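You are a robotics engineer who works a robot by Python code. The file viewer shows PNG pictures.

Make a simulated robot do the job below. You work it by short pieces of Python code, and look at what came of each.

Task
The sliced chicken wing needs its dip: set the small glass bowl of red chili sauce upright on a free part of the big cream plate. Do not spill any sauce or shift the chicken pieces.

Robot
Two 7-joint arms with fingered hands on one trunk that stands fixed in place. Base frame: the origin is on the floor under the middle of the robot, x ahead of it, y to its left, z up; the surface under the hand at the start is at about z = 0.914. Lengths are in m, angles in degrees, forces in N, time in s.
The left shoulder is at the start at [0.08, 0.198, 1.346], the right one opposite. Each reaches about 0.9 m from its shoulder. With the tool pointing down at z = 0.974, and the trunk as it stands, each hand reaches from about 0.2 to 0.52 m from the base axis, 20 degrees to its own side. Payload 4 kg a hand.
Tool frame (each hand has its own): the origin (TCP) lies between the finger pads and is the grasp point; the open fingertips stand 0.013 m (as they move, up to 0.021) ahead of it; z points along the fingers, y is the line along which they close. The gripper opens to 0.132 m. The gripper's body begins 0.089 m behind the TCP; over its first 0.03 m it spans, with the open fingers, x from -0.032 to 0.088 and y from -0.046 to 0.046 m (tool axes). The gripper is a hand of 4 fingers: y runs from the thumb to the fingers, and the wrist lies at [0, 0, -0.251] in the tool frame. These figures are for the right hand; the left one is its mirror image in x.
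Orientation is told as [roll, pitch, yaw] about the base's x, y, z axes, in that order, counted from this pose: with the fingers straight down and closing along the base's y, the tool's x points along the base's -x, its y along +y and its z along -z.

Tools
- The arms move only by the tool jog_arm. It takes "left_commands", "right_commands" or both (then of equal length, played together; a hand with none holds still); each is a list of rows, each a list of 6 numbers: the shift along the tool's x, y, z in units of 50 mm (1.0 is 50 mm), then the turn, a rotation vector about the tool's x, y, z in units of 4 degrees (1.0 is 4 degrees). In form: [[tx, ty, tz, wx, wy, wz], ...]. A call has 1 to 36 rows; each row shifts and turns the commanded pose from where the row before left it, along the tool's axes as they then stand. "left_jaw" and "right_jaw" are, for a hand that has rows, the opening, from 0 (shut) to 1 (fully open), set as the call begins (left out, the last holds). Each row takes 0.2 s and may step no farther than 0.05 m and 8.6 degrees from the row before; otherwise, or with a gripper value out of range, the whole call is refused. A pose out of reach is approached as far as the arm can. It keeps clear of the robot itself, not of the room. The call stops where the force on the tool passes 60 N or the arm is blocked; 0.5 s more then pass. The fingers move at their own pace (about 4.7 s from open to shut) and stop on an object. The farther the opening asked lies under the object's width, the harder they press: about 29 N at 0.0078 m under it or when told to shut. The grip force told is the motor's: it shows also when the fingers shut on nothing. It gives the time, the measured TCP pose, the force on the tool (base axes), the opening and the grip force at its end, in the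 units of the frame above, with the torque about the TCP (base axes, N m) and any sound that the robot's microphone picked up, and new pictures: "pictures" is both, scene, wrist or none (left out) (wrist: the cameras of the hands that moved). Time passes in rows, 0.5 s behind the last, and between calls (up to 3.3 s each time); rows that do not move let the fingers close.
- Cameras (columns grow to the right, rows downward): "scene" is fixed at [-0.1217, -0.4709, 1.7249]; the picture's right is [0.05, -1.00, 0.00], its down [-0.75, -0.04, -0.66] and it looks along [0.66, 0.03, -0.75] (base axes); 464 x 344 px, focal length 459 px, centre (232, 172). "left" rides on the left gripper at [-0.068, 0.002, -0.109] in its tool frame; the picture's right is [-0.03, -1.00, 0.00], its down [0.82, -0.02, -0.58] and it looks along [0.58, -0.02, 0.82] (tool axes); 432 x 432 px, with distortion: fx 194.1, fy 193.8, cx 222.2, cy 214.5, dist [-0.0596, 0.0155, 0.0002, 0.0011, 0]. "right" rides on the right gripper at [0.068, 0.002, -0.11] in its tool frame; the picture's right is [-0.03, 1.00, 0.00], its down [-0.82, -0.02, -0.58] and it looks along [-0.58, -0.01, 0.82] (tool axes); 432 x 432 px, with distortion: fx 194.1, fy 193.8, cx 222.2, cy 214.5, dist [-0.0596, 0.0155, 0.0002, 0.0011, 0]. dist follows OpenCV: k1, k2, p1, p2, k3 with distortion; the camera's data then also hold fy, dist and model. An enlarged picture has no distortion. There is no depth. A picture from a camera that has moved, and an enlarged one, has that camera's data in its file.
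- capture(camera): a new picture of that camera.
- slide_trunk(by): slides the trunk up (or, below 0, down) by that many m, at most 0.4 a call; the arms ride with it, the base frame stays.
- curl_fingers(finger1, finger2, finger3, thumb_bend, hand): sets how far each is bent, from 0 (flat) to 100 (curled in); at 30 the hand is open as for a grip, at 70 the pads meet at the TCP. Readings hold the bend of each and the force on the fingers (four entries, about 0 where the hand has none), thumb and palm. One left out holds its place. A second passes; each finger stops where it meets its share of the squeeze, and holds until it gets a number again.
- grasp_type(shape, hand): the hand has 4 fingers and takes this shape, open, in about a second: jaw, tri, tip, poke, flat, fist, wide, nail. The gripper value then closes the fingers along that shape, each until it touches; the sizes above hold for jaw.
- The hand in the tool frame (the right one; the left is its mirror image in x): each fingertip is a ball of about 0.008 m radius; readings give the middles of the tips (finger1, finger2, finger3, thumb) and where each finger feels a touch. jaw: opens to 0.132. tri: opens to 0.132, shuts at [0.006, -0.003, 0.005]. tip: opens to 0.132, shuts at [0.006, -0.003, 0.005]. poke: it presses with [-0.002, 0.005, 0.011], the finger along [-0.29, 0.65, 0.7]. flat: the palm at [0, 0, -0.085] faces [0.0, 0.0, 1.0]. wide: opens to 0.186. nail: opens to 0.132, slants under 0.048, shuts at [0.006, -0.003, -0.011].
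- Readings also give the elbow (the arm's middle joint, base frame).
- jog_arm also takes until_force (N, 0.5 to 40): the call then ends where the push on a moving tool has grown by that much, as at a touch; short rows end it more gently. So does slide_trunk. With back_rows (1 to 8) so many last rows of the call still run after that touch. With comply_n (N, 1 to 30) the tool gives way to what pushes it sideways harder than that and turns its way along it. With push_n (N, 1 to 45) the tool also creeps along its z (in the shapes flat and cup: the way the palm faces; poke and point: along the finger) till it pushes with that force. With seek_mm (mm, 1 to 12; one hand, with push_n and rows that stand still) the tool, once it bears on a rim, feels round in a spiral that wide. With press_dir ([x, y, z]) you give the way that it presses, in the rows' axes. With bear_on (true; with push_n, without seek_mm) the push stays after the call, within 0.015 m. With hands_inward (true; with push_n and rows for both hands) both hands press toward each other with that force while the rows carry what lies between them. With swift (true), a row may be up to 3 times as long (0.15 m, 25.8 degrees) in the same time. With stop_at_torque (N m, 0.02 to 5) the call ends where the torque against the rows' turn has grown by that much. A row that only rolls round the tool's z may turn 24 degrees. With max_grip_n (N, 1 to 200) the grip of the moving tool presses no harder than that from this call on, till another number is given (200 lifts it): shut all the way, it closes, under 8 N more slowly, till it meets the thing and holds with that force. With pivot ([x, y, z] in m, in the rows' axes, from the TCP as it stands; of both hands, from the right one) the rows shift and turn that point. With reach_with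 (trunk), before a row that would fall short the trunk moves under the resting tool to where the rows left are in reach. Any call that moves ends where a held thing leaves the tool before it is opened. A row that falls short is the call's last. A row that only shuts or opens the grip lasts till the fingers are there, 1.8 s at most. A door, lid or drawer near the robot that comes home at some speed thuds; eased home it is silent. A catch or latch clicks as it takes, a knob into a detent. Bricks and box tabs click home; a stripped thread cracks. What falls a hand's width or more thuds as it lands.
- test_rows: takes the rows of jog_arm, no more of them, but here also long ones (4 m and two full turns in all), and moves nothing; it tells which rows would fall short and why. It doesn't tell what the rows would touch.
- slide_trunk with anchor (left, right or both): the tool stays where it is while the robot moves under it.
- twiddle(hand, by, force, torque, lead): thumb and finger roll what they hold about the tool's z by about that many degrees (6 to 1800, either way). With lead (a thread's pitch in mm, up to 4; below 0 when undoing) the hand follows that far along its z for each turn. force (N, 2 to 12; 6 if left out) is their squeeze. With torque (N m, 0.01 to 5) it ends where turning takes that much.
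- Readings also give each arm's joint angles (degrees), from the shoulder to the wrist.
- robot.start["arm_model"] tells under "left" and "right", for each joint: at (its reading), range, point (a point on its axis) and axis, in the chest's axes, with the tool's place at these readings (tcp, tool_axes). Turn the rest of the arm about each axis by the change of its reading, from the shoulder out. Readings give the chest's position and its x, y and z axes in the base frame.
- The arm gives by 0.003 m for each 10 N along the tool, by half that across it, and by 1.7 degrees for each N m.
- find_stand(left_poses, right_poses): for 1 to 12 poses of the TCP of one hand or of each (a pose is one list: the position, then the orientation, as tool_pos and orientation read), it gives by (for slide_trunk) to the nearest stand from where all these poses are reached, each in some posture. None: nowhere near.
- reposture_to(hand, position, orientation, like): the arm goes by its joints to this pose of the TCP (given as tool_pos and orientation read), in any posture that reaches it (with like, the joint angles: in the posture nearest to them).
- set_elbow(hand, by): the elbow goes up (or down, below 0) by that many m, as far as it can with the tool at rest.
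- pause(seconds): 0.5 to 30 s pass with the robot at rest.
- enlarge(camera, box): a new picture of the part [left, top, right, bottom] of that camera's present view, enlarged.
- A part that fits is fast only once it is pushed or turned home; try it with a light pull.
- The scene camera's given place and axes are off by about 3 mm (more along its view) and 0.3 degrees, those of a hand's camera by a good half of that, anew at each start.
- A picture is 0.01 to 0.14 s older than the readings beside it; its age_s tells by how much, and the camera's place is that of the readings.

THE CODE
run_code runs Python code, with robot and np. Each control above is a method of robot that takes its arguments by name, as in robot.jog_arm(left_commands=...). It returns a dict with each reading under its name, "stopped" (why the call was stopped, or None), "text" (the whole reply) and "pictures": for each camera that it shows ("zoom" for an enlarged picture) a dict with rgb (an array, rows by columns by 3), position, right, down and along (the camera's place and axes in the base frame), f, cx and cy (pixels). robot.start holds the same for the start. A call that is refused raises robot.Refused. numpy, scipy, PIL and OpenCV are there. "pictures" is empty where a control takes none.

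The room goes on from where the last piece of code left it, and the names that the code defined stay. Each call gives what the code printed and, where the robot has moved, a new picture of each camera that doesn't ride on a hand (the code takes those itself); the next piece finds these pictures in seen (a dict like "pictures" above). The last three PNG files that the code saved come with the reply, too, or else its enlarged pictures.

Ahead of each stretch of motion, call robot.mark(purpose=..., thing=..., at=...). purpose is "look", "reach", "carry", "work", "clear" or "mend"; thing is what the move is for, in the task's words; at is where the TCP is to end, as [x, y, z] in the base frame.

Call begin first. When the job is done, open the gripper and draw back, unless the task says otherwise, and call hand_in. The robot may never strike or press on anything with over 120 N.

Request:
begin()

```text
The code runs in /workdir/runs/start0.
clock: 0.0
left_tool_pos: [0.5705, -0.096, 1.1934]
left_orientation: [0.2, 0.2, -0.1]
left_ft_force: [0.1, 0.6, -0.4]
left_ft_torque: [0.01, -0.01, 0.01]
left_gripper_width: 0.1321
left_grip_force: 0.1
left_shape: jaw
left_bend: [30.0, 30.0, 30.0, 30.0]
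left_finger forces: [0.0, 0.0, 0.0, 0.0, 0.0, 0.0]
left_fingertips: [[-0.0176, 0.074, 0.0047], [0.0179, 0.0743, 0.0052], [0.0179, -0.0729, 0.005], [-0.0177, -0.0738, 0.0048]]
left_joint angles: [-30.9, 53.4, 56.8, 7.5, 107.8, 161.7, -131.3]
left_elbow: [0.3228, 0.0535, 1.3388]
right_tool_pos: [0.6821, -0.1978, 1.1035]
right_orientation: [0.2, -0.1, 0.0]
right_ft_force: [1.0, 0.2, -0.1]
right_ft_torque: [0.01, -0.01, 0.02]
right_gripper_width: 0.1322
right_grip_force: 0.0
right_shape: jaw
right_bend: [30.0, 30.0, 30.0, 30.0]
right_finger forces: [0.0, 0.0, 0.0, 0.1, 0.0, 0.0]
right_fingertips: [[0.0181, 0.0744, 0.0042], [-0.0181, 0.0748, 0.0055], [-0.0183, -0.0737, 0.0052], [0.0171, -0.0742, 0.0052]]
right_joint angles: [0.0, 56.4, 18.1, 44.0, 105.2, 164.6, 15.2]
right_elbow: [0.3903, -0.1986, 1.2447]
trunk travel left (down, up): [-0.756, 0.084]
chest position: [0.0052, -0.0021, 1.3461]
chest axes: [[1.0, 0.0, -0.0037], [0.0, 1.0, 0.001], [0.0037, -0.001, 1.0]]
at 0 s; pictures: scene
```

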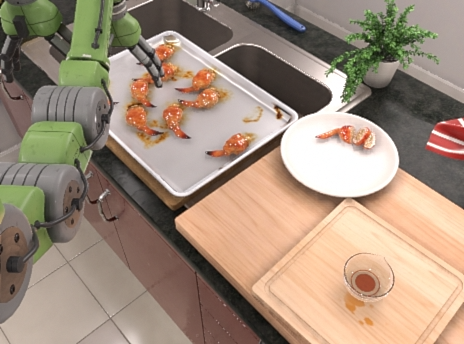

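```python
print({k:v for k,v in robot.start.items() if k not in('pictures','text')})
from PIL import Image
S=robot.start['pictures']['scene']
print({k:v for k,v in S.items() if k!='rgb'})
Image.fromarray(S['rgb']).resize((1392,1032),Image.LANCZOS).save('s.png')
zb=robot.enlarge(camera='scene',box=[325,240,415,330])['pictures']['zoom']
Image.fromarray(zb['rgb']).save('zb.png')
zp=robot.enlarge(camera='scene',box=[270,90,410,220])['pictures']['zoom']
Image.fromarray(zp['rgb']).save('zp.png')
print({k:v for k,v in zb.items() if k!='rgb'},zb['rgb'].shape)
print({k:v for k,v in zp.items() if k!='rgb'},zp['rgb'].shape)
```

```text
{'stopped': None, 'clock': 0.0, 'left_tool_pos': [0.5705, -0.096, 1.1934], 'left_orientation': [0.2, 0.2, -0.1], 'left_ft_force': [0.1, 0.6, -0.4], 'left_ft_torque': [0.01, -0.01, 0.01], 'left_gripper_width': 0.1321, 'left_grip_force': 0.1, 'left_shape': 'jaw', 'left_bend': [30.0, 30.0, 30.0, 30.0], 'left_finger forces': [0.0, 0.0, 0.0, 0.0, 0.0, 0.0], 'left_fingertips': [[-0.0176, 0.074, 0.0047], [0.0179, 0.0743, 0.0052], [0.0179, -0.0729, 0.005], [-0.0177, -0.0738, 0.0048]], 'left_joint angles': [-30.9, 53.4, 56.8, 7.5, 107.8, 161.7, -131.3], 'left_elbow': [0.3228, 0.0535, 1.3388], 'right_tool_pos': [0.6821, -0.1978, 1.1035], 'right_orientation': [0.2, -0.1, 0.0], 'right_ft_force': [1.0, 0.2, -0.1], 'right_ft_torque': [0.01, -0.01, 0.02], 'right_gripper_width': 0.1322, 'right_grip_force': 0.0, 'right_shape': 'jaw', 'right_bend': [30.0, 30.0, 30.0, 30.0], 'right_finger forces': [0.0, 0.0, 0.0, 0.1, 0.0, 0.0], 'right_fingertips': [[0.0181, 0.0744, 0.0042], [-0.0181, 0.0748, 0.0055], [-0.0183, -0.0737, 0.0052], [0.0171, -0.0742, 0.0052]], 'right_joint angles': [0.0, 56.4, 18.1, 44.0, 105.2, 164.6, 15.2], 'right_elbow': [0.3903, -0.1986, 1.2447], 'trunk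 travel left (down, up)': [-0.756, 0.084], 'chest position': [0.0052, -0.0021, 1.3461], 'chest axes': [[1.0, 0.0, -0.0037], [0.0, 1.0, 0.001], [0.0037, -0.001, 1.0]], 'arm_model': {'left': {'at': [-30.9, 53.37, 56.77, 7.48, 107.79, 161.67, -131.26], 'range': [[-107.0, 107.0], [-66.0, 124.0], [-26.0, 95.0], [2.0, 147.0], [-164.0, 164.0], [-164.0, 164.0], [-172.0, 172.0]], 'point': [[0.0746, 0.199, 0.1003], [0.075, 0.1989, 0.0002], [0.191, 0.1296, -0.0995], [0.3153, 0.055, -0.0073], [0.4038, 0.002, 0.0064], [0.5612, -0.0923, 0.1033], [0.5617, -0.0924, 0.0333]], 'axis': [[-0.0037, 0.001, 1.0], [-0.5136, -0.858, -0.001], [-0.5136, -0.858, -0.001], [-0.5136, -0.858, -0.001], [-0.7585, 0.4546, -0.4669], [-0.5742, 0.6515, 0.4959], [-0.0064, 0.001, 1.0]], 'slides': [False, False, False, False, False, False, False], 'tcp': [0.5628, -0.0925, -0.148], 'tool_axes': [[-1.0, 0.0, -0.0063], [0.0, 1.0, -0.001], [0.0064, -0.001, -1.0]]}, 'right': {'at': [-0.01, 56.44, 18.08, 43.96, 105.25, 164.57, 15.24], 'range': [[-107.0, 107.0], [-66.0, 124.0], [-26.0, 95.0], [2.0, 147.0], [-164.0, 164.0], [-164.0, 164.0], [-172.0, 172.0]], 'point': [[0.0746, -0.1961, 0.1007], [0.075, -0.1962, 0.0006], [0.2153, -0.1963, -0.0917], [0.3868, -0.1963, -0.1012], [0.4897, -0.1962, -0.0859], [0.6717, -0.1961, 0.0138], [0.6723, -0.1961, -0.0562]], 'axis': [[0.0037, -0.001, -1.0], [0.0001, -1.0, 0.001], [0.0001, -1.0, 0.001], [0.0001, -1.0, 0.001], [0.8772, 0.0006, 0.4802], [0.8399, 0.2273, -0.4929], [0.0086, 0.0003, -1.0]], 'slides': [False, False, False, False, False, False, False], 'tcp': [0.6739, -0.196, -0.2376], 'tool_axes': [[-1.0, 0.0007, -0.0086], [0.0007, 1.0, 0.0003], [0.0086, 0.0003, -1.0]]}}}
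{'position': array([-0.1217, -0.4709,  1.7249]), 'right': array([ 0.0467, -0.9989,  0.    ]), 'down': array([-0.7506, -0.0351, -0.6598]), 'along': array([ 0.6591,  0.0308, -0.7515]), 'f': 459.2, 'cx': 232.0, 'cy': 172.0, 'age_s': 0.04}
{'position': array([-0.1217, -0.4709,  1.7249]), 'right': array([ 0.0467, -0.9989,  0.    ]), 'down': array([-0.7506, -0.0351, -0.6598]), 'along': array([ 0.6591,  0.0308, -0.7515]), 'f': 1755.3, 'cx': -295.5, 'cy': -259.9, 'age_s': 0.04} (344, 464, 3)
{'position': array([-0.1217, -0.4709,  1.7249]), 'right': array([ 0.0467, -0.9989,  0.    ]), 'down': array([-0.7506, -0.0351, -0.6598]), 'along': array([ 0.6591,  0.0308, -0.7515]), 'f': 1215.2, 'cx': -53.8, 'cy': 217.0, 'age_s': 0.04} (344, 464, 3)
at 0 s; pictures: s.png, zb.png, zp.png
```

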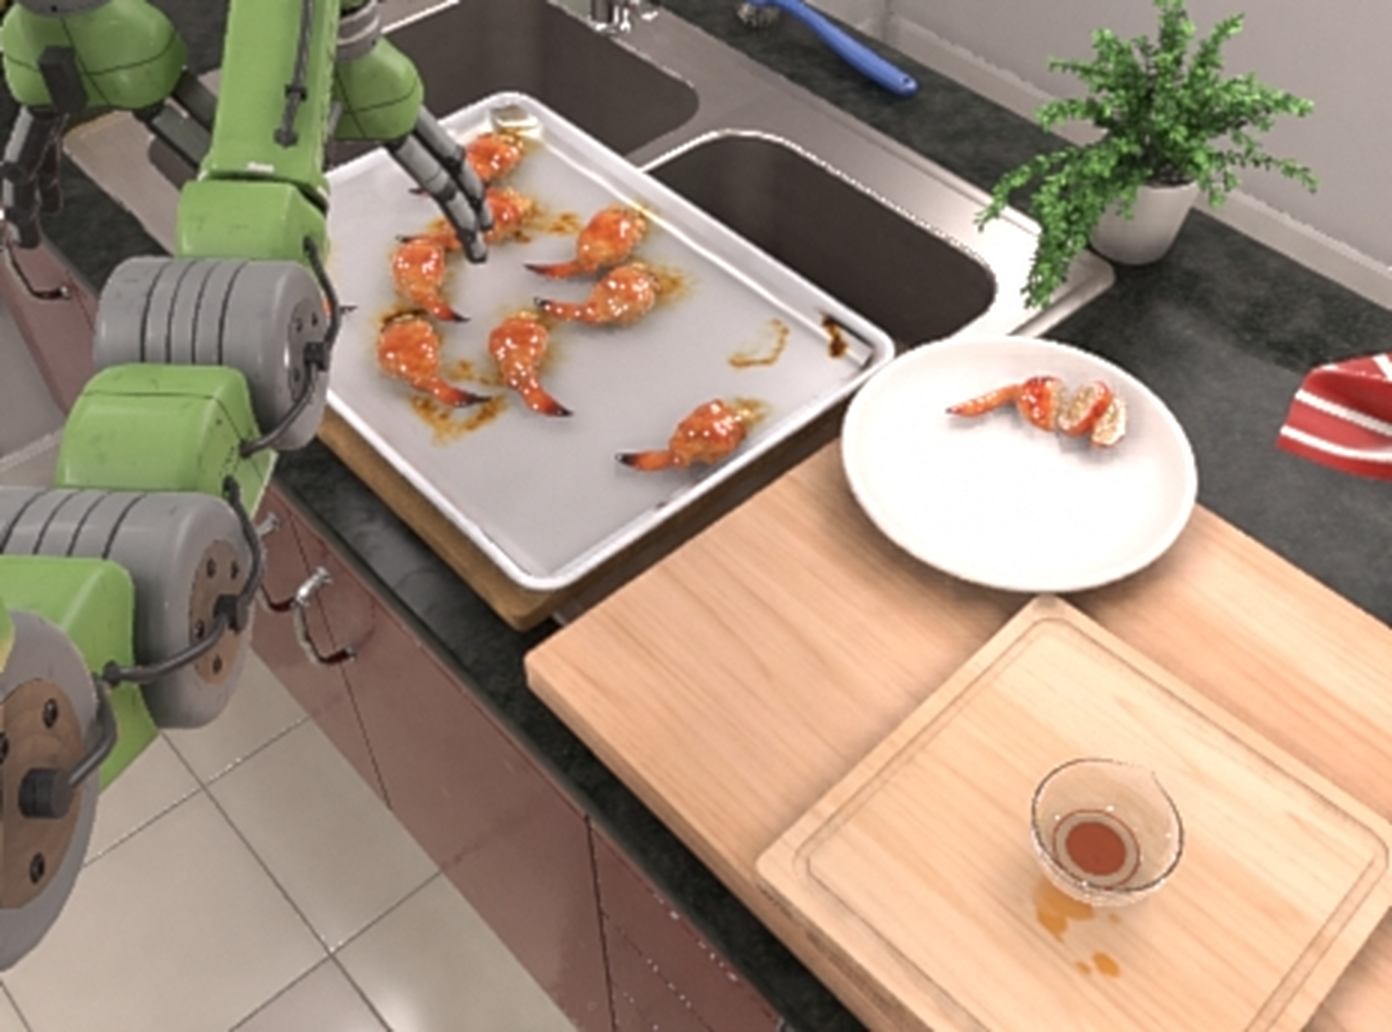

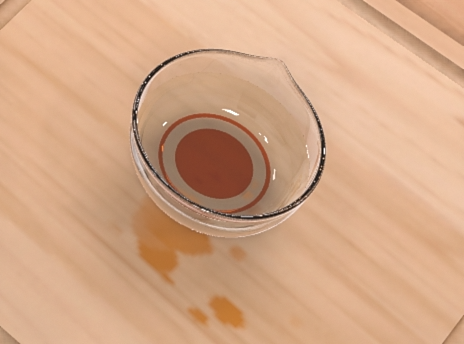

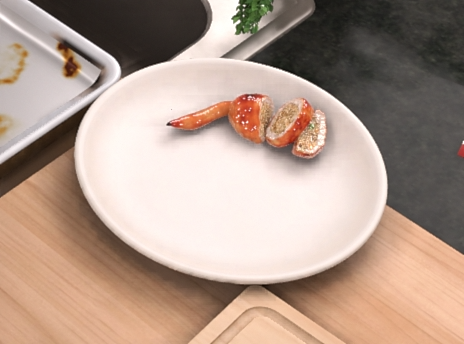

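```python
R0=robot.capture(camera='right')['pictures']['right']
L0=robot.capture(camera='left')['pictures']['left']
for n,p in(('r0',R0),('l0',L0)):
    print({k:v for k,v in p.items() if k!='rgb'})
    Image.fromarray(p['rgb']).resize((1080,1080),Image.LANCZOS).save(n+'.png')
import cv2
def ray(p,u,v):
    if 'dist' in p and p.get('dist') is not None:
        K=np.array([[p['f'],0,p['cx']],[0,p.get('fy',p['f']),p['cy']],[0,0,1]])
        x,y=cv2.undistortPoints(np.array([[[u,v]]],float),K,np.array(p['dist'],float))[0,0]
    else:
        x,y=(u-p['cx'])/p['f'],(v-p['cy'])/p['f']
    d=np.array(p['along'])+x*np.array(p['right'])+y*np.array(p['down'])
    return np.array(p['position']),d/np.linalg.norm(d)
def onz(p,u,v,z):
    o,d=ray(p,u,v);return o+d*(z-o[2])/d[2]
for z in(0.914,0.95,0.98,1.0):
    print(z,onz(zb,213,163,z),onz(zb,133,125,z),onz(zb,325,150,z),onz(zp,230,170,z),onz(zp,76,160,z),onz(zp,387,185,z))
```

```text
{'position': array([ 0.6159, -0.1955,  1.2127]), 'right': array([0.0261, 0.9997, 0.0015]), 'down': array([ 0.815 , -0.0222,  0.579 ]), 'along': array([ 0.5789, -0.0139, -0.8154]), 'f': 194.1, 'cx': 222.2, 'cy': 214.5, 'fy': 193.8, 'dist': array([-0.0596,  0.0155,  0.0002,  0.0011,  0.    ]), 'model': 'radial', 'age_s': 0.045}
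{'position': array([ 0.6399, -0.0931,  1.3037]), 'right': array([ 0.0245, -0.9997, -0.0018]), 'down': array([-0.8153, -0.021 ,  0.5786]), 'along': array([-0.5785, -0.0127, -0.8156]), 'f': 194.1, 'cx': 222.2, 'cy': 214.5, 'fy': 193.8, 'dist': array([-0.0596,  0.0155,  0.0002,  0.0011,  0.    ]), 'model': 'radial', 'age_s': 0.03}
0.914 [ 0.31630892 -0.70873063  0.914     ] [ 0.33606752 -0.67063988  0.914     ] [ 0.32631855 -0.76685417  0.914     ] [ 0.65910444 -0.69555348  0.914     ] [ 0.665279   -0.55445983  0.914     ] [ 0.64687264 -0.83609098  0.914     ]
0.95 [ 0.29686347 -0.69817211  0.95      ] [ 0.31574487 -0.6617724   0.95      ] [ 0.30642872 -0.75371525  0.95      ] [ 0.62444054 -0.68557996  0.95      ] [ 0.63034098 -0.55075019  0.95      ] [ 0.61275177 -0.81987828  0.95      ]
0.98 [ 0.28065892 -0.68937335  0.98      ] [ 0.29880934 -0.65438284  0.98      ] [ 0.28985386 -0.74276615  0.98      ] [ 0.59555395 -0.67726869  0.98      ] [ 0.60122596 -0.54765881  0.98      ] [ 0.58431771 -0.8063677   0.98      ]
1.0 [ 0.26985589 -0.6835075   1.        ] [ 0.28751898 -0.64945646  1.        ] [ 0.27880395 -0.73546675  1.        ] [ 0.57629623 -0.67172785  1.        ] [ 0.58181595 -0.5455979   1.        ] [ 0.56536167 -0.79736065  1.        ]
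at 0 s; pictures: r0.png, l0.png
```

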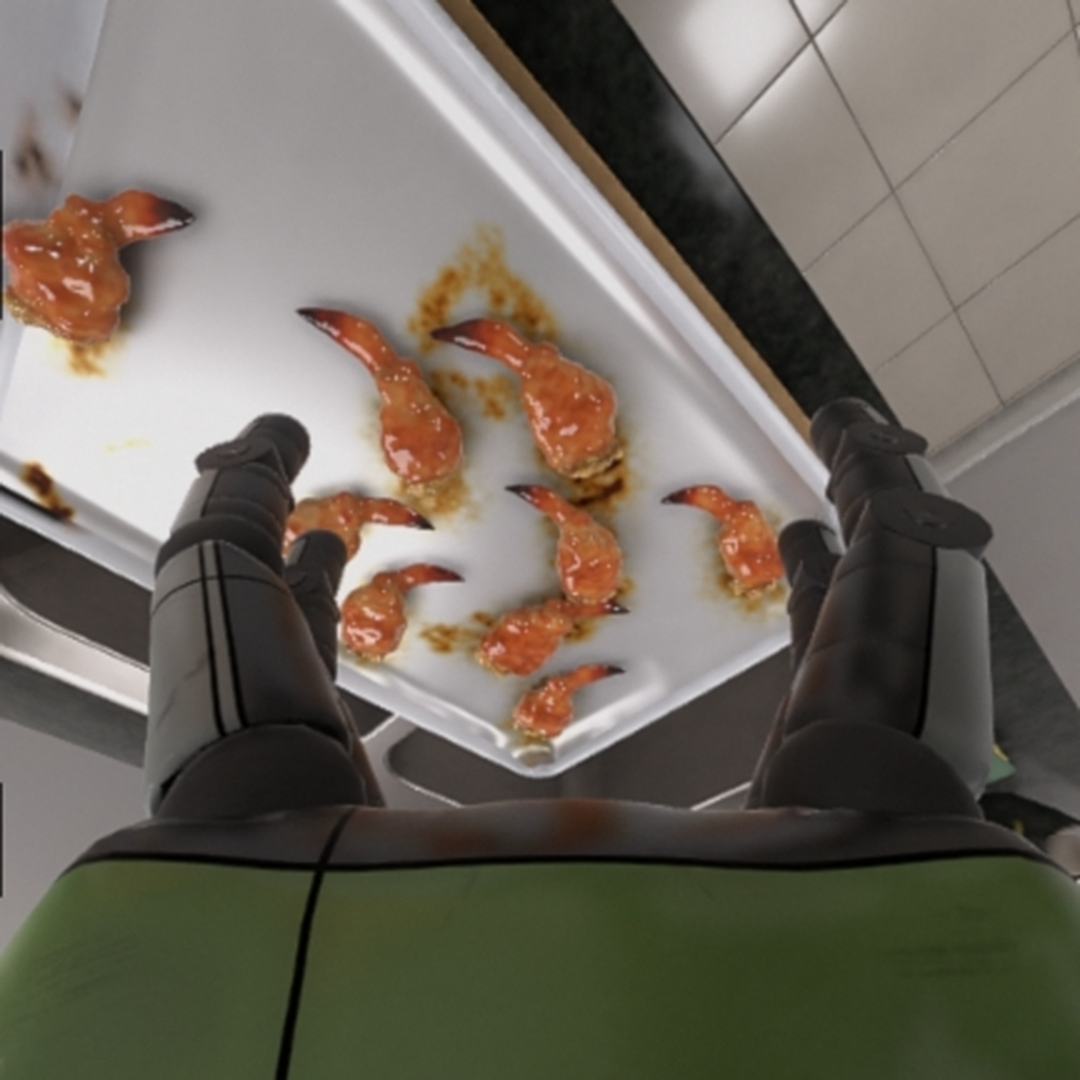

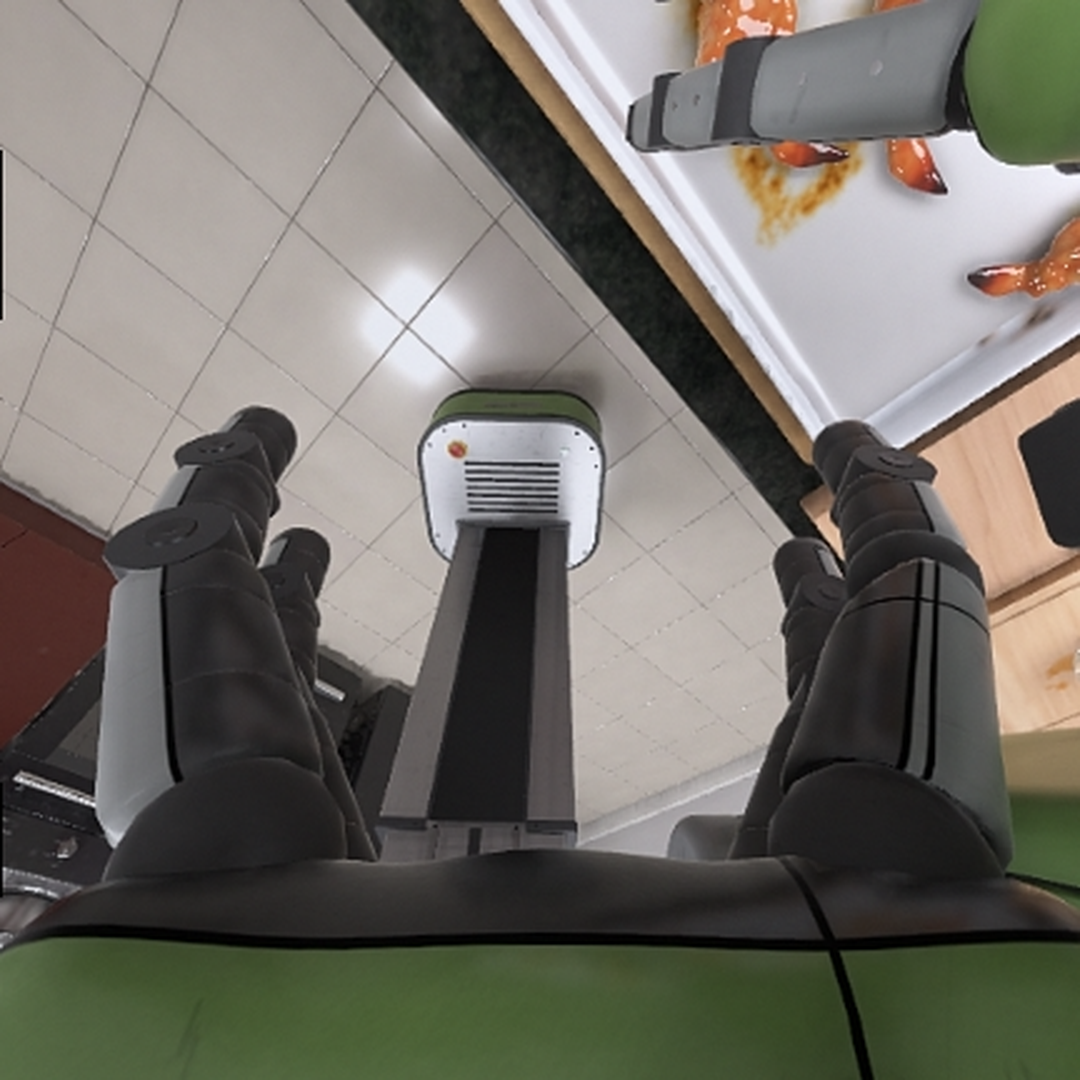

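```python
def tri(obs):
    A=np.zeros((3,3));b=np.zeros(3);rs=[]
    for p,u,v in obs:
        o,d=ray(p,u,v);M=np.eye(3)-np.outer(d,d);A+=M;b+=M@o;rs.append((o,M))
    X=np.linalg.solve(A,b)
    return X.round(4),[round(float(np.linalg.norm(M@(X-o))),4) for o,M in rs]
print('wing tip',tri([(S,617/3,458/3),(R0,194/2.5,216/2.5),(L0,968/2.5,277/2.5)]))
print('wing tip2',tri([(S,572/3,414/3),(R0,297/2.5,311/2.5),(L0,946/2.5,193/2.5)]))
print('big board corner',tri([(S,527/3,657/3),(L0,803/2.5,498/2.5)]))
zl=robot.enlarge(camera='left',box=[372,225,432,300])['pictures']['zoom']
Image.fromarray(zl['rgb']).resize((864,864),Image.LANCZOS).save('zl.png')
print({k:v for k,v in zl.items() if k!='rgb'},zl['rgb'].shape)
zb2=robot.enlarge(camera='scene',box=[330,248,408,306])['pictures']['zoom']
Image.fromarray(zb2['rgb']).resize((1392,1032),Image.LANCZOS).save('zb2.png')
print({k:v for k,v in zb2.items() if k!='rgb'})
Image.fromarray(zp['rgb']).resize((1392,1032),Image.LANCZOS).save('zp.png')
```

```text
wing tip (array([ 0.6128, -0.3711,  0.9472]), [0.0052, 0.0045, 0.0041])
wing tip2 (array([ 0.6572, -0.3318,  0.9504]), [0.0046, 0.0036, 0.0032])
big board corner (array([ 0.4293, -0.3226,  0.937 ]), [0.0054, 0.0054])
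{'position': array([ 0.6399, -0.0931,  1.3037]), 'right': array([ 0.0245, -0.9997, -0.0018]), 'down': array([-0.8153, -0.021 ,  0.5786]), 'along': array([-0.5785, -0.0127, -0.8156]), 'f': 1054.3, 'cx': -803.4, 'cy': -58.7, 'age_s': 0.03} (432, 432, 3)
{'position': array([-0.1217, -0.4709,  1.7249]), 'right': array([ 0.0467, -0.9989,  0.    ]), 'down': array([-0.7506, -0.0351, -0.6598]), 'along': array([ 0.6591,  0.0308, -0.7515]), 'f': 2723.7, 'cx': -580.6, 'cy': -450.8, 'age_s': 0.04}
at 0 s; pictures: zl.png, zb2.png, zp.png
```

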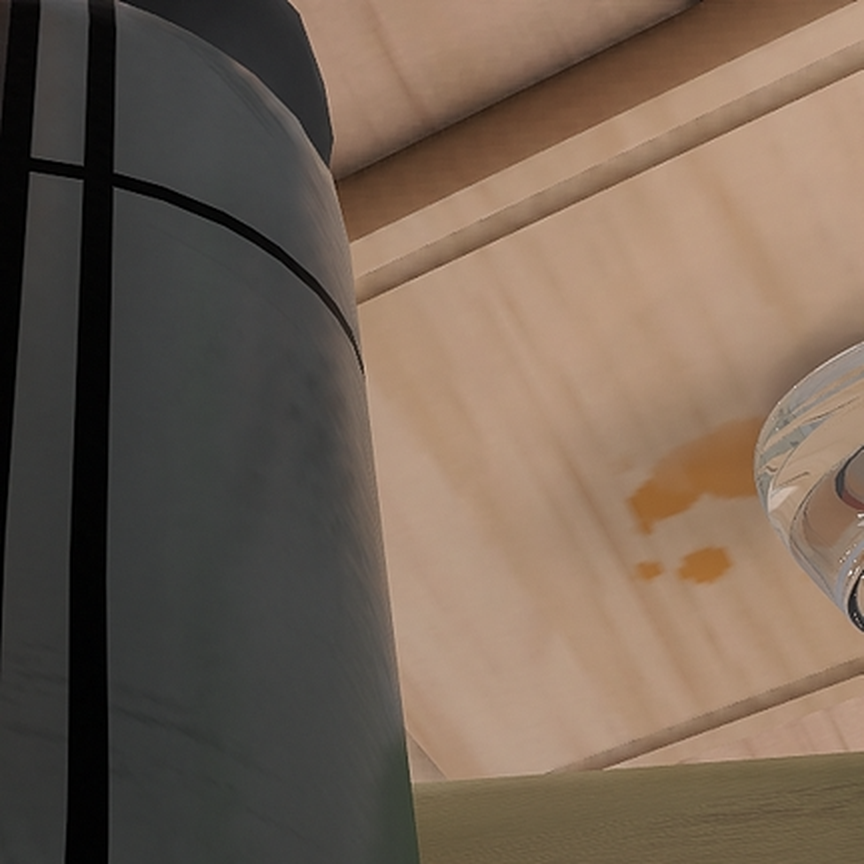

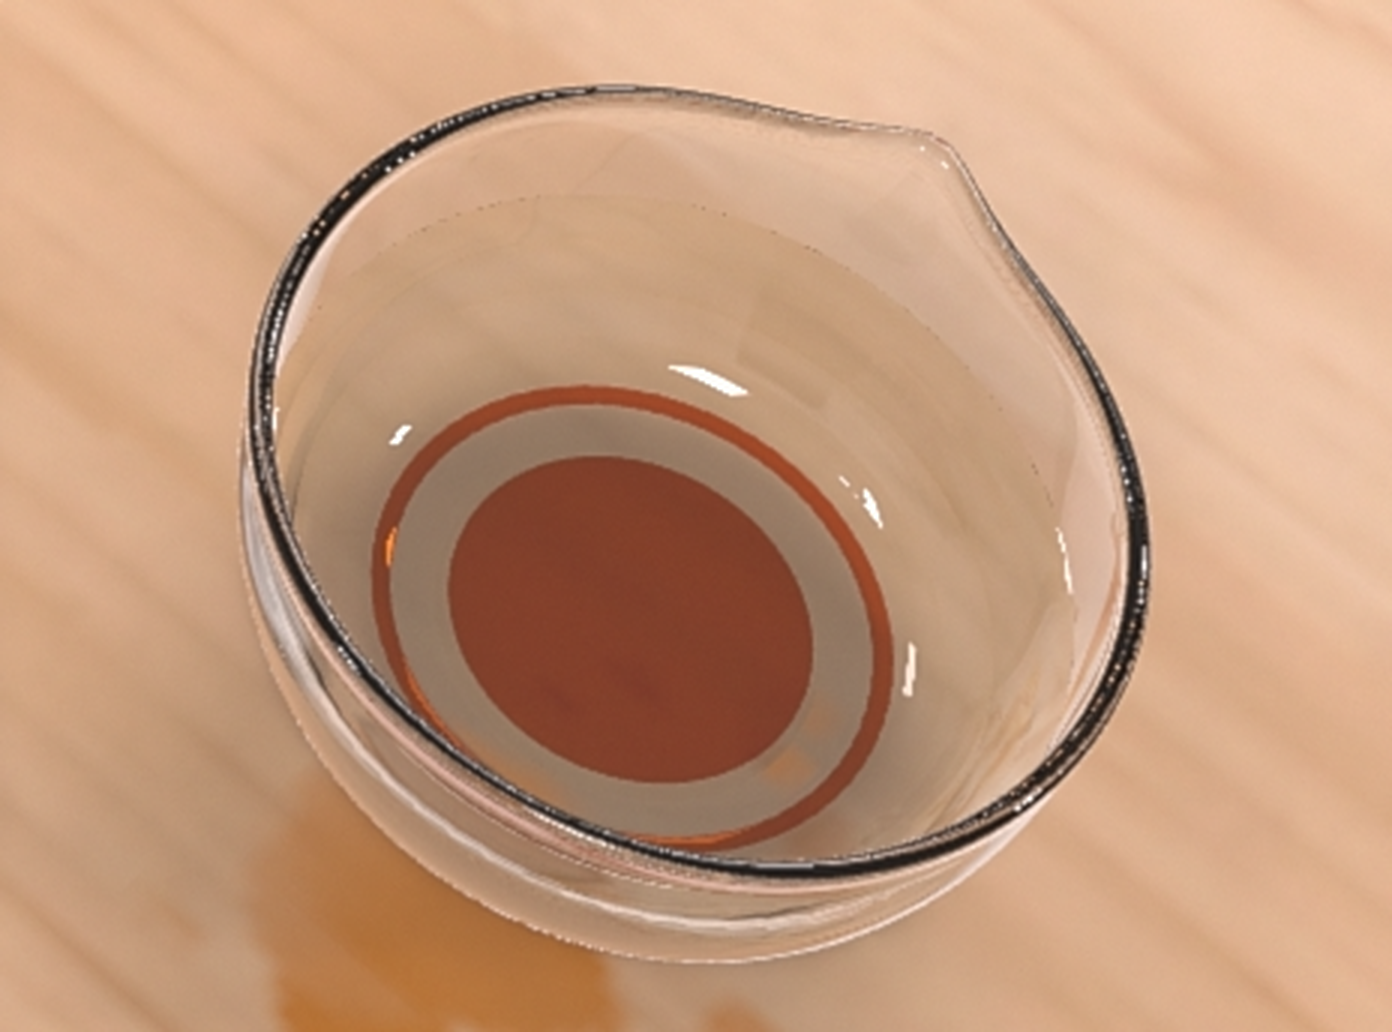

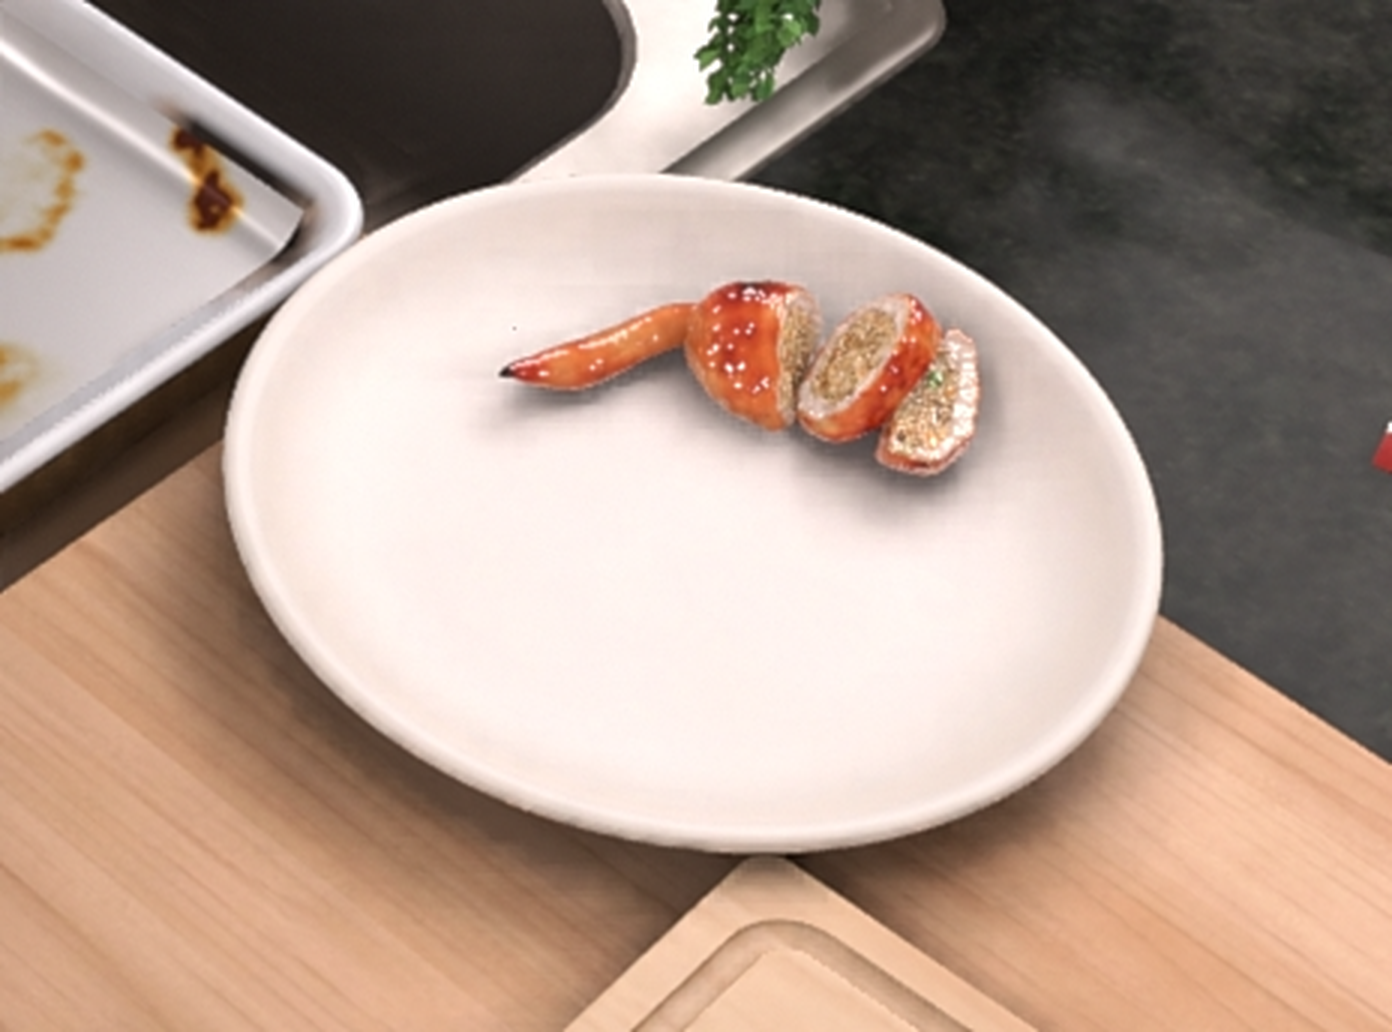

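```python
print(tri([(zb,227,311),(zl,705/2,565/2)]), tri([(zb,198,315),(zl,650/2,570/2)]))
def circ(P):
    P=np.array(P)[:,:2];A=np.c_[2*P,np.ones(len(P))];s=np.linalg.lstsq(A,(P**2).sum(1),rcond=None)[0]
    r=np.sqrt(s[2]+s[0]**2+s[1]**2);return s[:2].round(4),round(r,4),np.std(np.linalg.norm(P-s[:2],axis=1)).round(5)
rim=[(262,380),(310,245),(420,140),(600,90),(1085,350),(1135,500),(1130,630),(1050,780),(930,850),(780,868),(600,835),(450,755),(340,650),(280,530)]
sauce=[(448,590),(480,505),(590,456),(720,490),(800,590),(812,660),(770,745),(660,782),(540,745),(470,670)]
ring=[(372,570),(430,440),(590,386),(760,440),(860,545),(893,670),(850,790)]
prim=[(224,460),(260,330),(370,232),(510,183),(640,173),(800,198),(950,260),(1080,365),(1150,480),(1160,590),(1100,700),(980,795),(770,852),(600,832),(450,775),(320,670),(245,560)]
for z in(0.95,0.96,0.97,0.98,0.99,1.0,1.01,1.02):
    f=lambda p,L:circ([onz(p,(u+.5)/3-.5,(v+.5)/3-.5,z) for u,v in L])
    print(z,'rim',f(zb2,rim),'sauce',f(zb2,sauce),'ring',f(zb2,ring),'plate',f(zp,prim),'spout',onz(zb2,940/3,138/3,z).round(3))
```

```text
(array([ 0.2103, -0.6852,  0.9717]), [0.003, 0.003]) (array([ 0.2081, -0.6722,  0.9717]), [0.0028, 0.0028])
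0.95 rim (array([ 0.3146, -0.7082]), np.float64(0.0457), np.float64(0.00034)) sauce (array([ 0.297 , -0.6986]), np.float64(0.0187), np.float64(0.00016)) ring (array([ 0.297 , -0.6988]), np.float64(0.0268), np.float64(0.00013)) plate (array([ 0.6364, -0.6849]), np.float64(0.1366), np.float64(0.00134)) spout [ 0.356 -0.741  0.95 ]
0.96 rim (array([ 0.309 , -0.7052]), np.float64(0.0451), np.float64(0.00033)) sauce (array([ 0.2916, -0.6956]), np.float64(0.0185), np.float64(0.00016)) ring (array([ 0.2916, -0.6958]), np.float64(0.0265), np.float64(0.00013)) plate (array([ 0.6266, -0.6821]), np.float64(0.1349), np.float64(0.00132)) spout [ 0.35  -0.737  0.96 ]
0.97 rim (array([ 0.3034, -0.7021]), np.float64(0.0446), np.float64(0.00033)) sauce (array([ 0.2862, -0.6927]), np.float64(0.0182), np.float64(0.00016)) ring (array([ 0.2862, -0.6929]), np.float64(0.0261), np.float64(0.00013)) plate (array([ 0.6168, -0.6794]), np.float64(0.1331), np.float64(0.00131)) spout [ 0.344 -0.734  0.97 ]
0.98 rim (array([ 0.2977, -0.699 ]), np.float64(0.044), np.float64(0.00033)) sauce (array([ 0.2808, -0.6898]), np.float64(0.018), np.float64(0.00016)) ring (array([ 0.2808, -0.69  ]), np.float64(0.0258), np.float64(0.00013)) plate (array([ 0.607 , -0.6766]), np.float64(0.1313), np.float64(0.00129)) spout [ 0.338 -0.73   0.98 ]
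0.99 rim (array([ 0.2921, -0.696 ]), np.float64(0.0434), np.float64(0.00032)) sauce (array([ 0.2754, -0.6868]), np.float64(0.0177), np.float64(0.00016)) ring (array([ 0.2754, -0.687 ]), np.float64(0.0254), np.float64(0.00013)) plate (array([ 0.5972, -0.6739]), np.float64(0.1296), np.float64(0.00127)) spout [ 0.331 -0.727  0.99 ]
1.0 rim (array([ 0.2865, -0.6929]), np.float64(0.0428), np.float64(0.00032)) sauce (array([ 0.27  , -0.6839]), np.float64(0.0175), np.float64(0.00015)) ring (array([ 0.27  , -0.6841]), np.float64(0.0251), np.float64(0.00012)) plate (array([ 0.5874, -0.6711]), np.float64(0.1278), np.float64(0.00125)) spout [ 0.325 -0.723  1.   ]
1.01 rim (array([ 0.2808, -0.6898]), np.float64(0.0422), np.float64(0.00031)) sauce (array([ 0.2646, -0.6809]), np.float64(0.0173), np.float64(0.00015)) ring (array([ 0.2646, -0.6811]), np.float64(0.0247), np.float64(0.00012)) plate (array([ 0.5777, -0.6683]), np.float64(0.126), np.float64(0.00124)) spout [ 0.319 -0.72   1.01 ]
1.02 rim (array([ 0.2752, -0.6868]), np.float64(0.0416), np.float64(0.00031)) sauce (array([ 0.2592, -0.678 ]), np.float64(0.017), np.float64(0.00015)) ring (array([ 0.2592, -0.6782]), np.float64(0.0244), np.float64(0.00012)) plate (array([ 0.5679, -0.6656]), np.float64(0.1243), np.float64(0.00122)) spout [ 0.313 -0.716  1.02 ]
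at 0 s; pictures: none, as the robot has not moved
```

```python
from scipy.spatial.transform import Rotation as Rot, Slerp
B=np.diag([-1.,1,-1])
def Rm(o): return Rot.from_euler('xyz',o,degrees=True).as_matrix()@B
def rows_from(p0,R0_,poses):
    rows=[];p=np.array(p0,float);R=R0_
    for q,Q in poses:
        rows.append(list(R.T@(np.array(q)-p)/0.05)+list(Rot.from_matrix(R.T@Q).as_rotvec(degrees=True)/4))
        p=np.array(q,float);R=Q
    return [[float(x) for x in r] for r in rows]
for yaw in(-10,-25,-40):
    poses=[[0.281,-0.69,1.08,0,0,yaw],[0.281,-0.69,0.99,0,0,yaw],[0.58,-0.675,1.04,0,0,yaw],[0.58,-0.675,0.975,0,0,yaw]]
    print(yaw,robot.find_stand(right_poses=poses)['text'])
st=robot.start
p0=np.array(st['right_tool_pos']);Rr=Rm(st['right_orientation'])
for yaw in(-10,-25,-40):
    rows=rows_from(p0,Rr,[([0.281,-0.69,1.09],Rm([0,0,yaw])),([0.281,-0.69,0.99],Rm([0,0,yaw])),([0.281,-0.69,1.04],Rm([0,0,yaw])),([0.58,-0.675,1.04],Rm([0,0,yaw])),([0.58,-0.675,0.975],Rm([0,0,yaw]))])
    print(yaw,robot.test_rows(right_commands=rows)['text'])
for n,(u,v) in dict(tip=(500,373),wingmid=(580,388),a=(780,430),b=(835,442),c=(920,475)).items():
    print(n,onz(zp,u/3,v/3,0.965).round(3))
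```

```text
-10 by: None
-25 by: None
-40 by: None
-10 right hand would fall short: row 4, 5 (row 4: the arm is stretched; short by 0.062 m and 0.0 degrees; no clear posture reaches the last pose from here; it does with the tool turned by [-25.0, -17.0, 0.0] degrees about the base axes; with reach_with the robot looks for a place from which the rows are in reach)
right fingertips at the last pose, as now bent (base frame): [[0.572, -0.599, 0.972], [0.608, -0.605, 0.972], [0.582, -0.751, 0.972], [0.546, -0.744, 0.972]]
-25 right hand would fall short: row 4, 5 (row 4: the arm is stretched; short by 0.062 m and 0.0 degrees; no clear posture reaches the last pose from here; it does with the tool turned by [-13.0, -27.0, 0.0] degrees about the base axes; with reach_with the robot looks for a place from which the rows are in reach)
right fingertips at the last pose, as now bent (base frame): [[0.592, -0.6, 0.972], [0.625, -0.615, 0.972], [0.562, -0.749, 0.972], [0.529, -0.734, 0.972]]
-40 right hand would fall short: row 4, 5 (row 4: the arm is stretched; short by 0.063 m and 0.0 degrees; no clear posture reaches the last pose from here; it does with the tool turned by [-19.0, -23.0, 0.0] degrees about the base axes; with reach_with the robot looks for a place from which the rows are in reach)
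right fingertips at the last pose, as now bent (base frame): [[0.611, -0.606, 0.972], [0.638, -0.629, 0.972], [0.543, -0.743, 0.972], [0.516, -0.72, 0.972]]
tip [ 0.664 -0.631  0.965]
wingmid [ 0.659 -0.654  0.965]
a [ 0.644 -0.711  0.965]
b [ 0.64  -0.727  0.965]
c [ 0.627 -0.749  0.965]
at 0 s; pictures: scene
```

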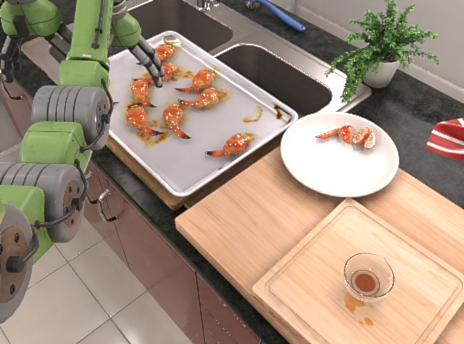

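```python
for pit in(-12,-15,-18,-21,-25):
    yaw=-42;Q=Rm([0,pit,yaw])
    P=[[0.26,-0.67,1.09],[0.281,-0.69,0.995],[0.281,-0.69,1.04],[0.572,-0.668,1.04],[0.572,-0.668,0.975]]
    print(pit,robot.test_rows(right_commands=rows_from(p0,Rr,[(p,Q) for p in P]))['text'])
    print('   ',robot.find_stand(right_poses=[p+[0,pit,yaw] for p in P])['text'])
    print('    far',robot.test_rows(right_commands=rows_from(p0,Rr,[(p,Q) for p in P[:3]+[[0.65,-0.743,1.04],[0.65,-0.743,0.975]]]))['text'][:130])
```

```text
-12 every row is in reach
right fingertips at the last pose, as now bent (base frame): [[0.606, -0.601, 0.968], [0.632, -0.625, 0.976], [0.533, -0.735, 0.976], [0.507, -0.711, 0.968]]
    by: None
    far right hand would fall short: row 4, 5 (row 4: the arm is stretched; short by 0.113 m and 0.0 degrees; no clear posture reaches the
-15 every row is in reach
right fingertips at the last pose, as now bent (base frame): [[0.607, -0.602, 0.967], [0.633, -0.625, 0.977], [0.533, -0.735, 0.977], [0.508, -0.712, 0.967]]
    by: None
    far right hand would fall short: row 4, 5 (row 4: the arm is stretched; short by 0.098 m and 0.0 degrees; no clear posture reaches the
-18 every row is in reach
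right fingertips at the last pose, as now bent (base frame): [[0.607, -0.602, 0.967], [0.632, -0.625, 0.978], [0.533, -0.735, 0.978], [0.508, -0.712, 0.967]]
    by: -0.1
    far right hand would fall short: row 4, 5 (row 4: the arm is stretched; short by 0.083 m and 0.0 degrees; no clear posture reaches the
-21 every row is in reach
right fingertips at the last pose, as now bent (base frame): [[0.607, -0.602, 0.966], [0.632, -0.625, 0.979], [0.533, -0.735, 0.979], [0.508, -0.712, 0.966]]
    by: -0.1
    far right hand would fall short: row 4, 5 (row 4: the arm is stretched; short by 0.067 m and 0.0 degrees; no clear posture reaches the
-25 every row is in reach
right fingertips at the last pose, as now bent (base frame): [[0.608, -0.603, 0.965], [0.632, -0.625, 0.98], [0.533, -0.735, 0.98], [0.509, -0.713, 0.965]]
    by: -0.1
    far right hand would fall short: row 4, 5 (row 4: the arm is stretched; short by 0.045 m and 0.0 degrees; no clear posture reaches the
at 0 s; pictures: scene
```

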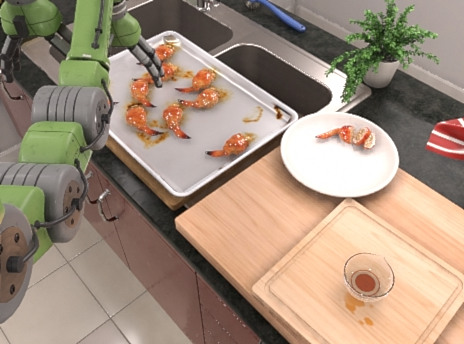

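```python
Q=Rm([0,-20,-42])
def ease(n):
    t=np.arange(1,n+1)/n;return 3*t**2-2*t**3
def line(pa,Ra,pb,Rb,n):
    sl=Slerp([0,1],Rot.from_matrix([Ra,Rb]))
    return [(np.array(pa)+(np.array(pb)-np.array(pa))*s,sl(min(s,1)).as_matrix()) for s in ease(n)]
def show(r):
    for k in('stopped','clock','right_tool_pos','right_orientation','right_ft_force','right_ft_torque','right_gripper_width','right_grip_force','right_bend','right_finger forces','right_fingertips','right_joint angles','right_elbow','chest position','left_tool_pos'): print(k,r.get(k))
G=np.array([0.281,-0.690,0.998])
pre=G-Q[:,2]*0.085
poses=line(p0,Rr,pre,Q,22)
poses=[(p+np.array([0,0,0.02*np.sin(np.pi*s**2)]),R) for (p,R),s in zip(poses,ease(22))]
rows=rows_from(p0,Rr,poses)
t=robot.test_rows(right_commands=rows)['text'];print(t)
assert 'every row is in reach' in t
robot.mark(purpose='reach',thing='small glass bowl of red chili sauce',at=G.tolist())
r=robot.jog_arm(right_commands=rows,right_jaw=0.9,pictures='both');show(r)
cmd=(pre,Q)
R1=r['pictures']['right'];Image.fromarray(R1['rgb']).resize((1080,1080),Image.LANCZOS).save('r1.png')
```

```text
every row is in reach
right fingertips at the last pose, as now bent (base frame): [[0.294, -0.605, 1.069], [0.32, -0.627, 1.081], [0.221, -0.737, 1.082], [0.195, -0.715, 1.069]]
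stopped None
clock 5.5
right_tool_pos [0.2559, -0.6685, 1.0799]
right_orientation [-0.3, -20.1, -41.8]
right_ft_force [0.6, -0.3, 0.0]
right_ft_torque [0.02, 0.02, -0.01]
right_gripper_width 0.1193
right_grip_force 0.2
right_bend [34.0, 34.0, 34.0, 34.0]
right_finger forces [0.1, 0.0, 0.0, 0.0, 0.0, 0.1]
right_fingertips [[0.0175, 0.0672, 0.0051], [-0.0182, 0.0672, 0.0057], [-0.018, -0.0676, 0.0049], [0.018, -0.0676, 0.0061]]
right_joint angles [75.1, -1.9, 72.0, 58.8, 134.0, 144.6, 5.3]
right_elbow [0.1224, -0.3577, 1.1535]
chest position [0.0032, -0.0023, 1.3459]
left_tool_pos [0.57, -0.0955, 1.1936]
at 6 s; pictures: scene, r1.png
```

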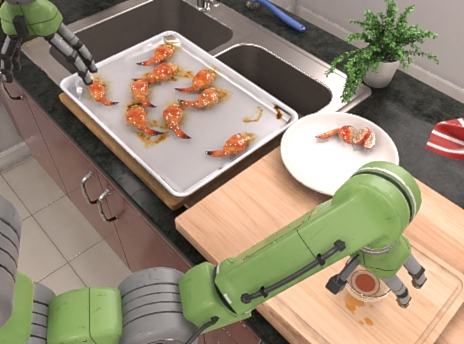

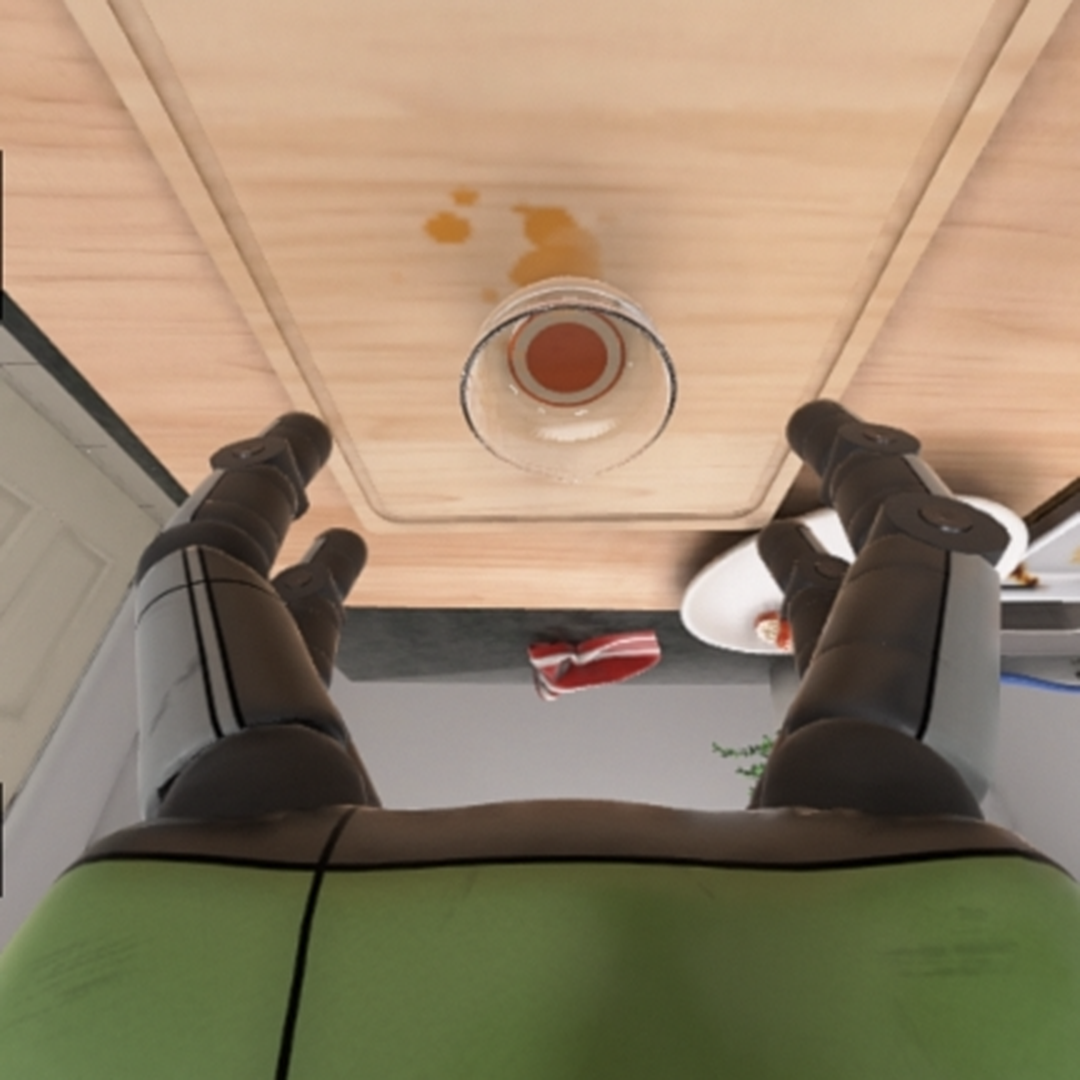

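```python
z1=robot.enlarge(camera='right',box=[155,65,290,200])['pictures']['zoom']
Image.fromarray(z1['rgb']).resize((1296,1296),Image.LANCZOS).save('z1.png')
z2=robot.enlarge(camera='right',box=[262,160,422,300])['pictures']['zoom']
Image.fromarray(z2['rgb']).resize((1296,1296),Image.LANCZOS).save('z2.png')
print({k:v for k,v in z1.items() if k!='rgb'})
```

```text
{'position': array([ 0.1816, -0.6003,  1.1596]), 'right': array([0.6867, 0.7269, 0.0046]), 'down': array([ 0.4102, -0.3928,  0.8231]), 'along': array([ 0.6001, -0.5634, -0.5679]), 'f': 594.2, 'cx': 215.7, 'cy': 476.4, 'age_s': 0.033}
at 6 s; pictures: z1.png, z2.png
```

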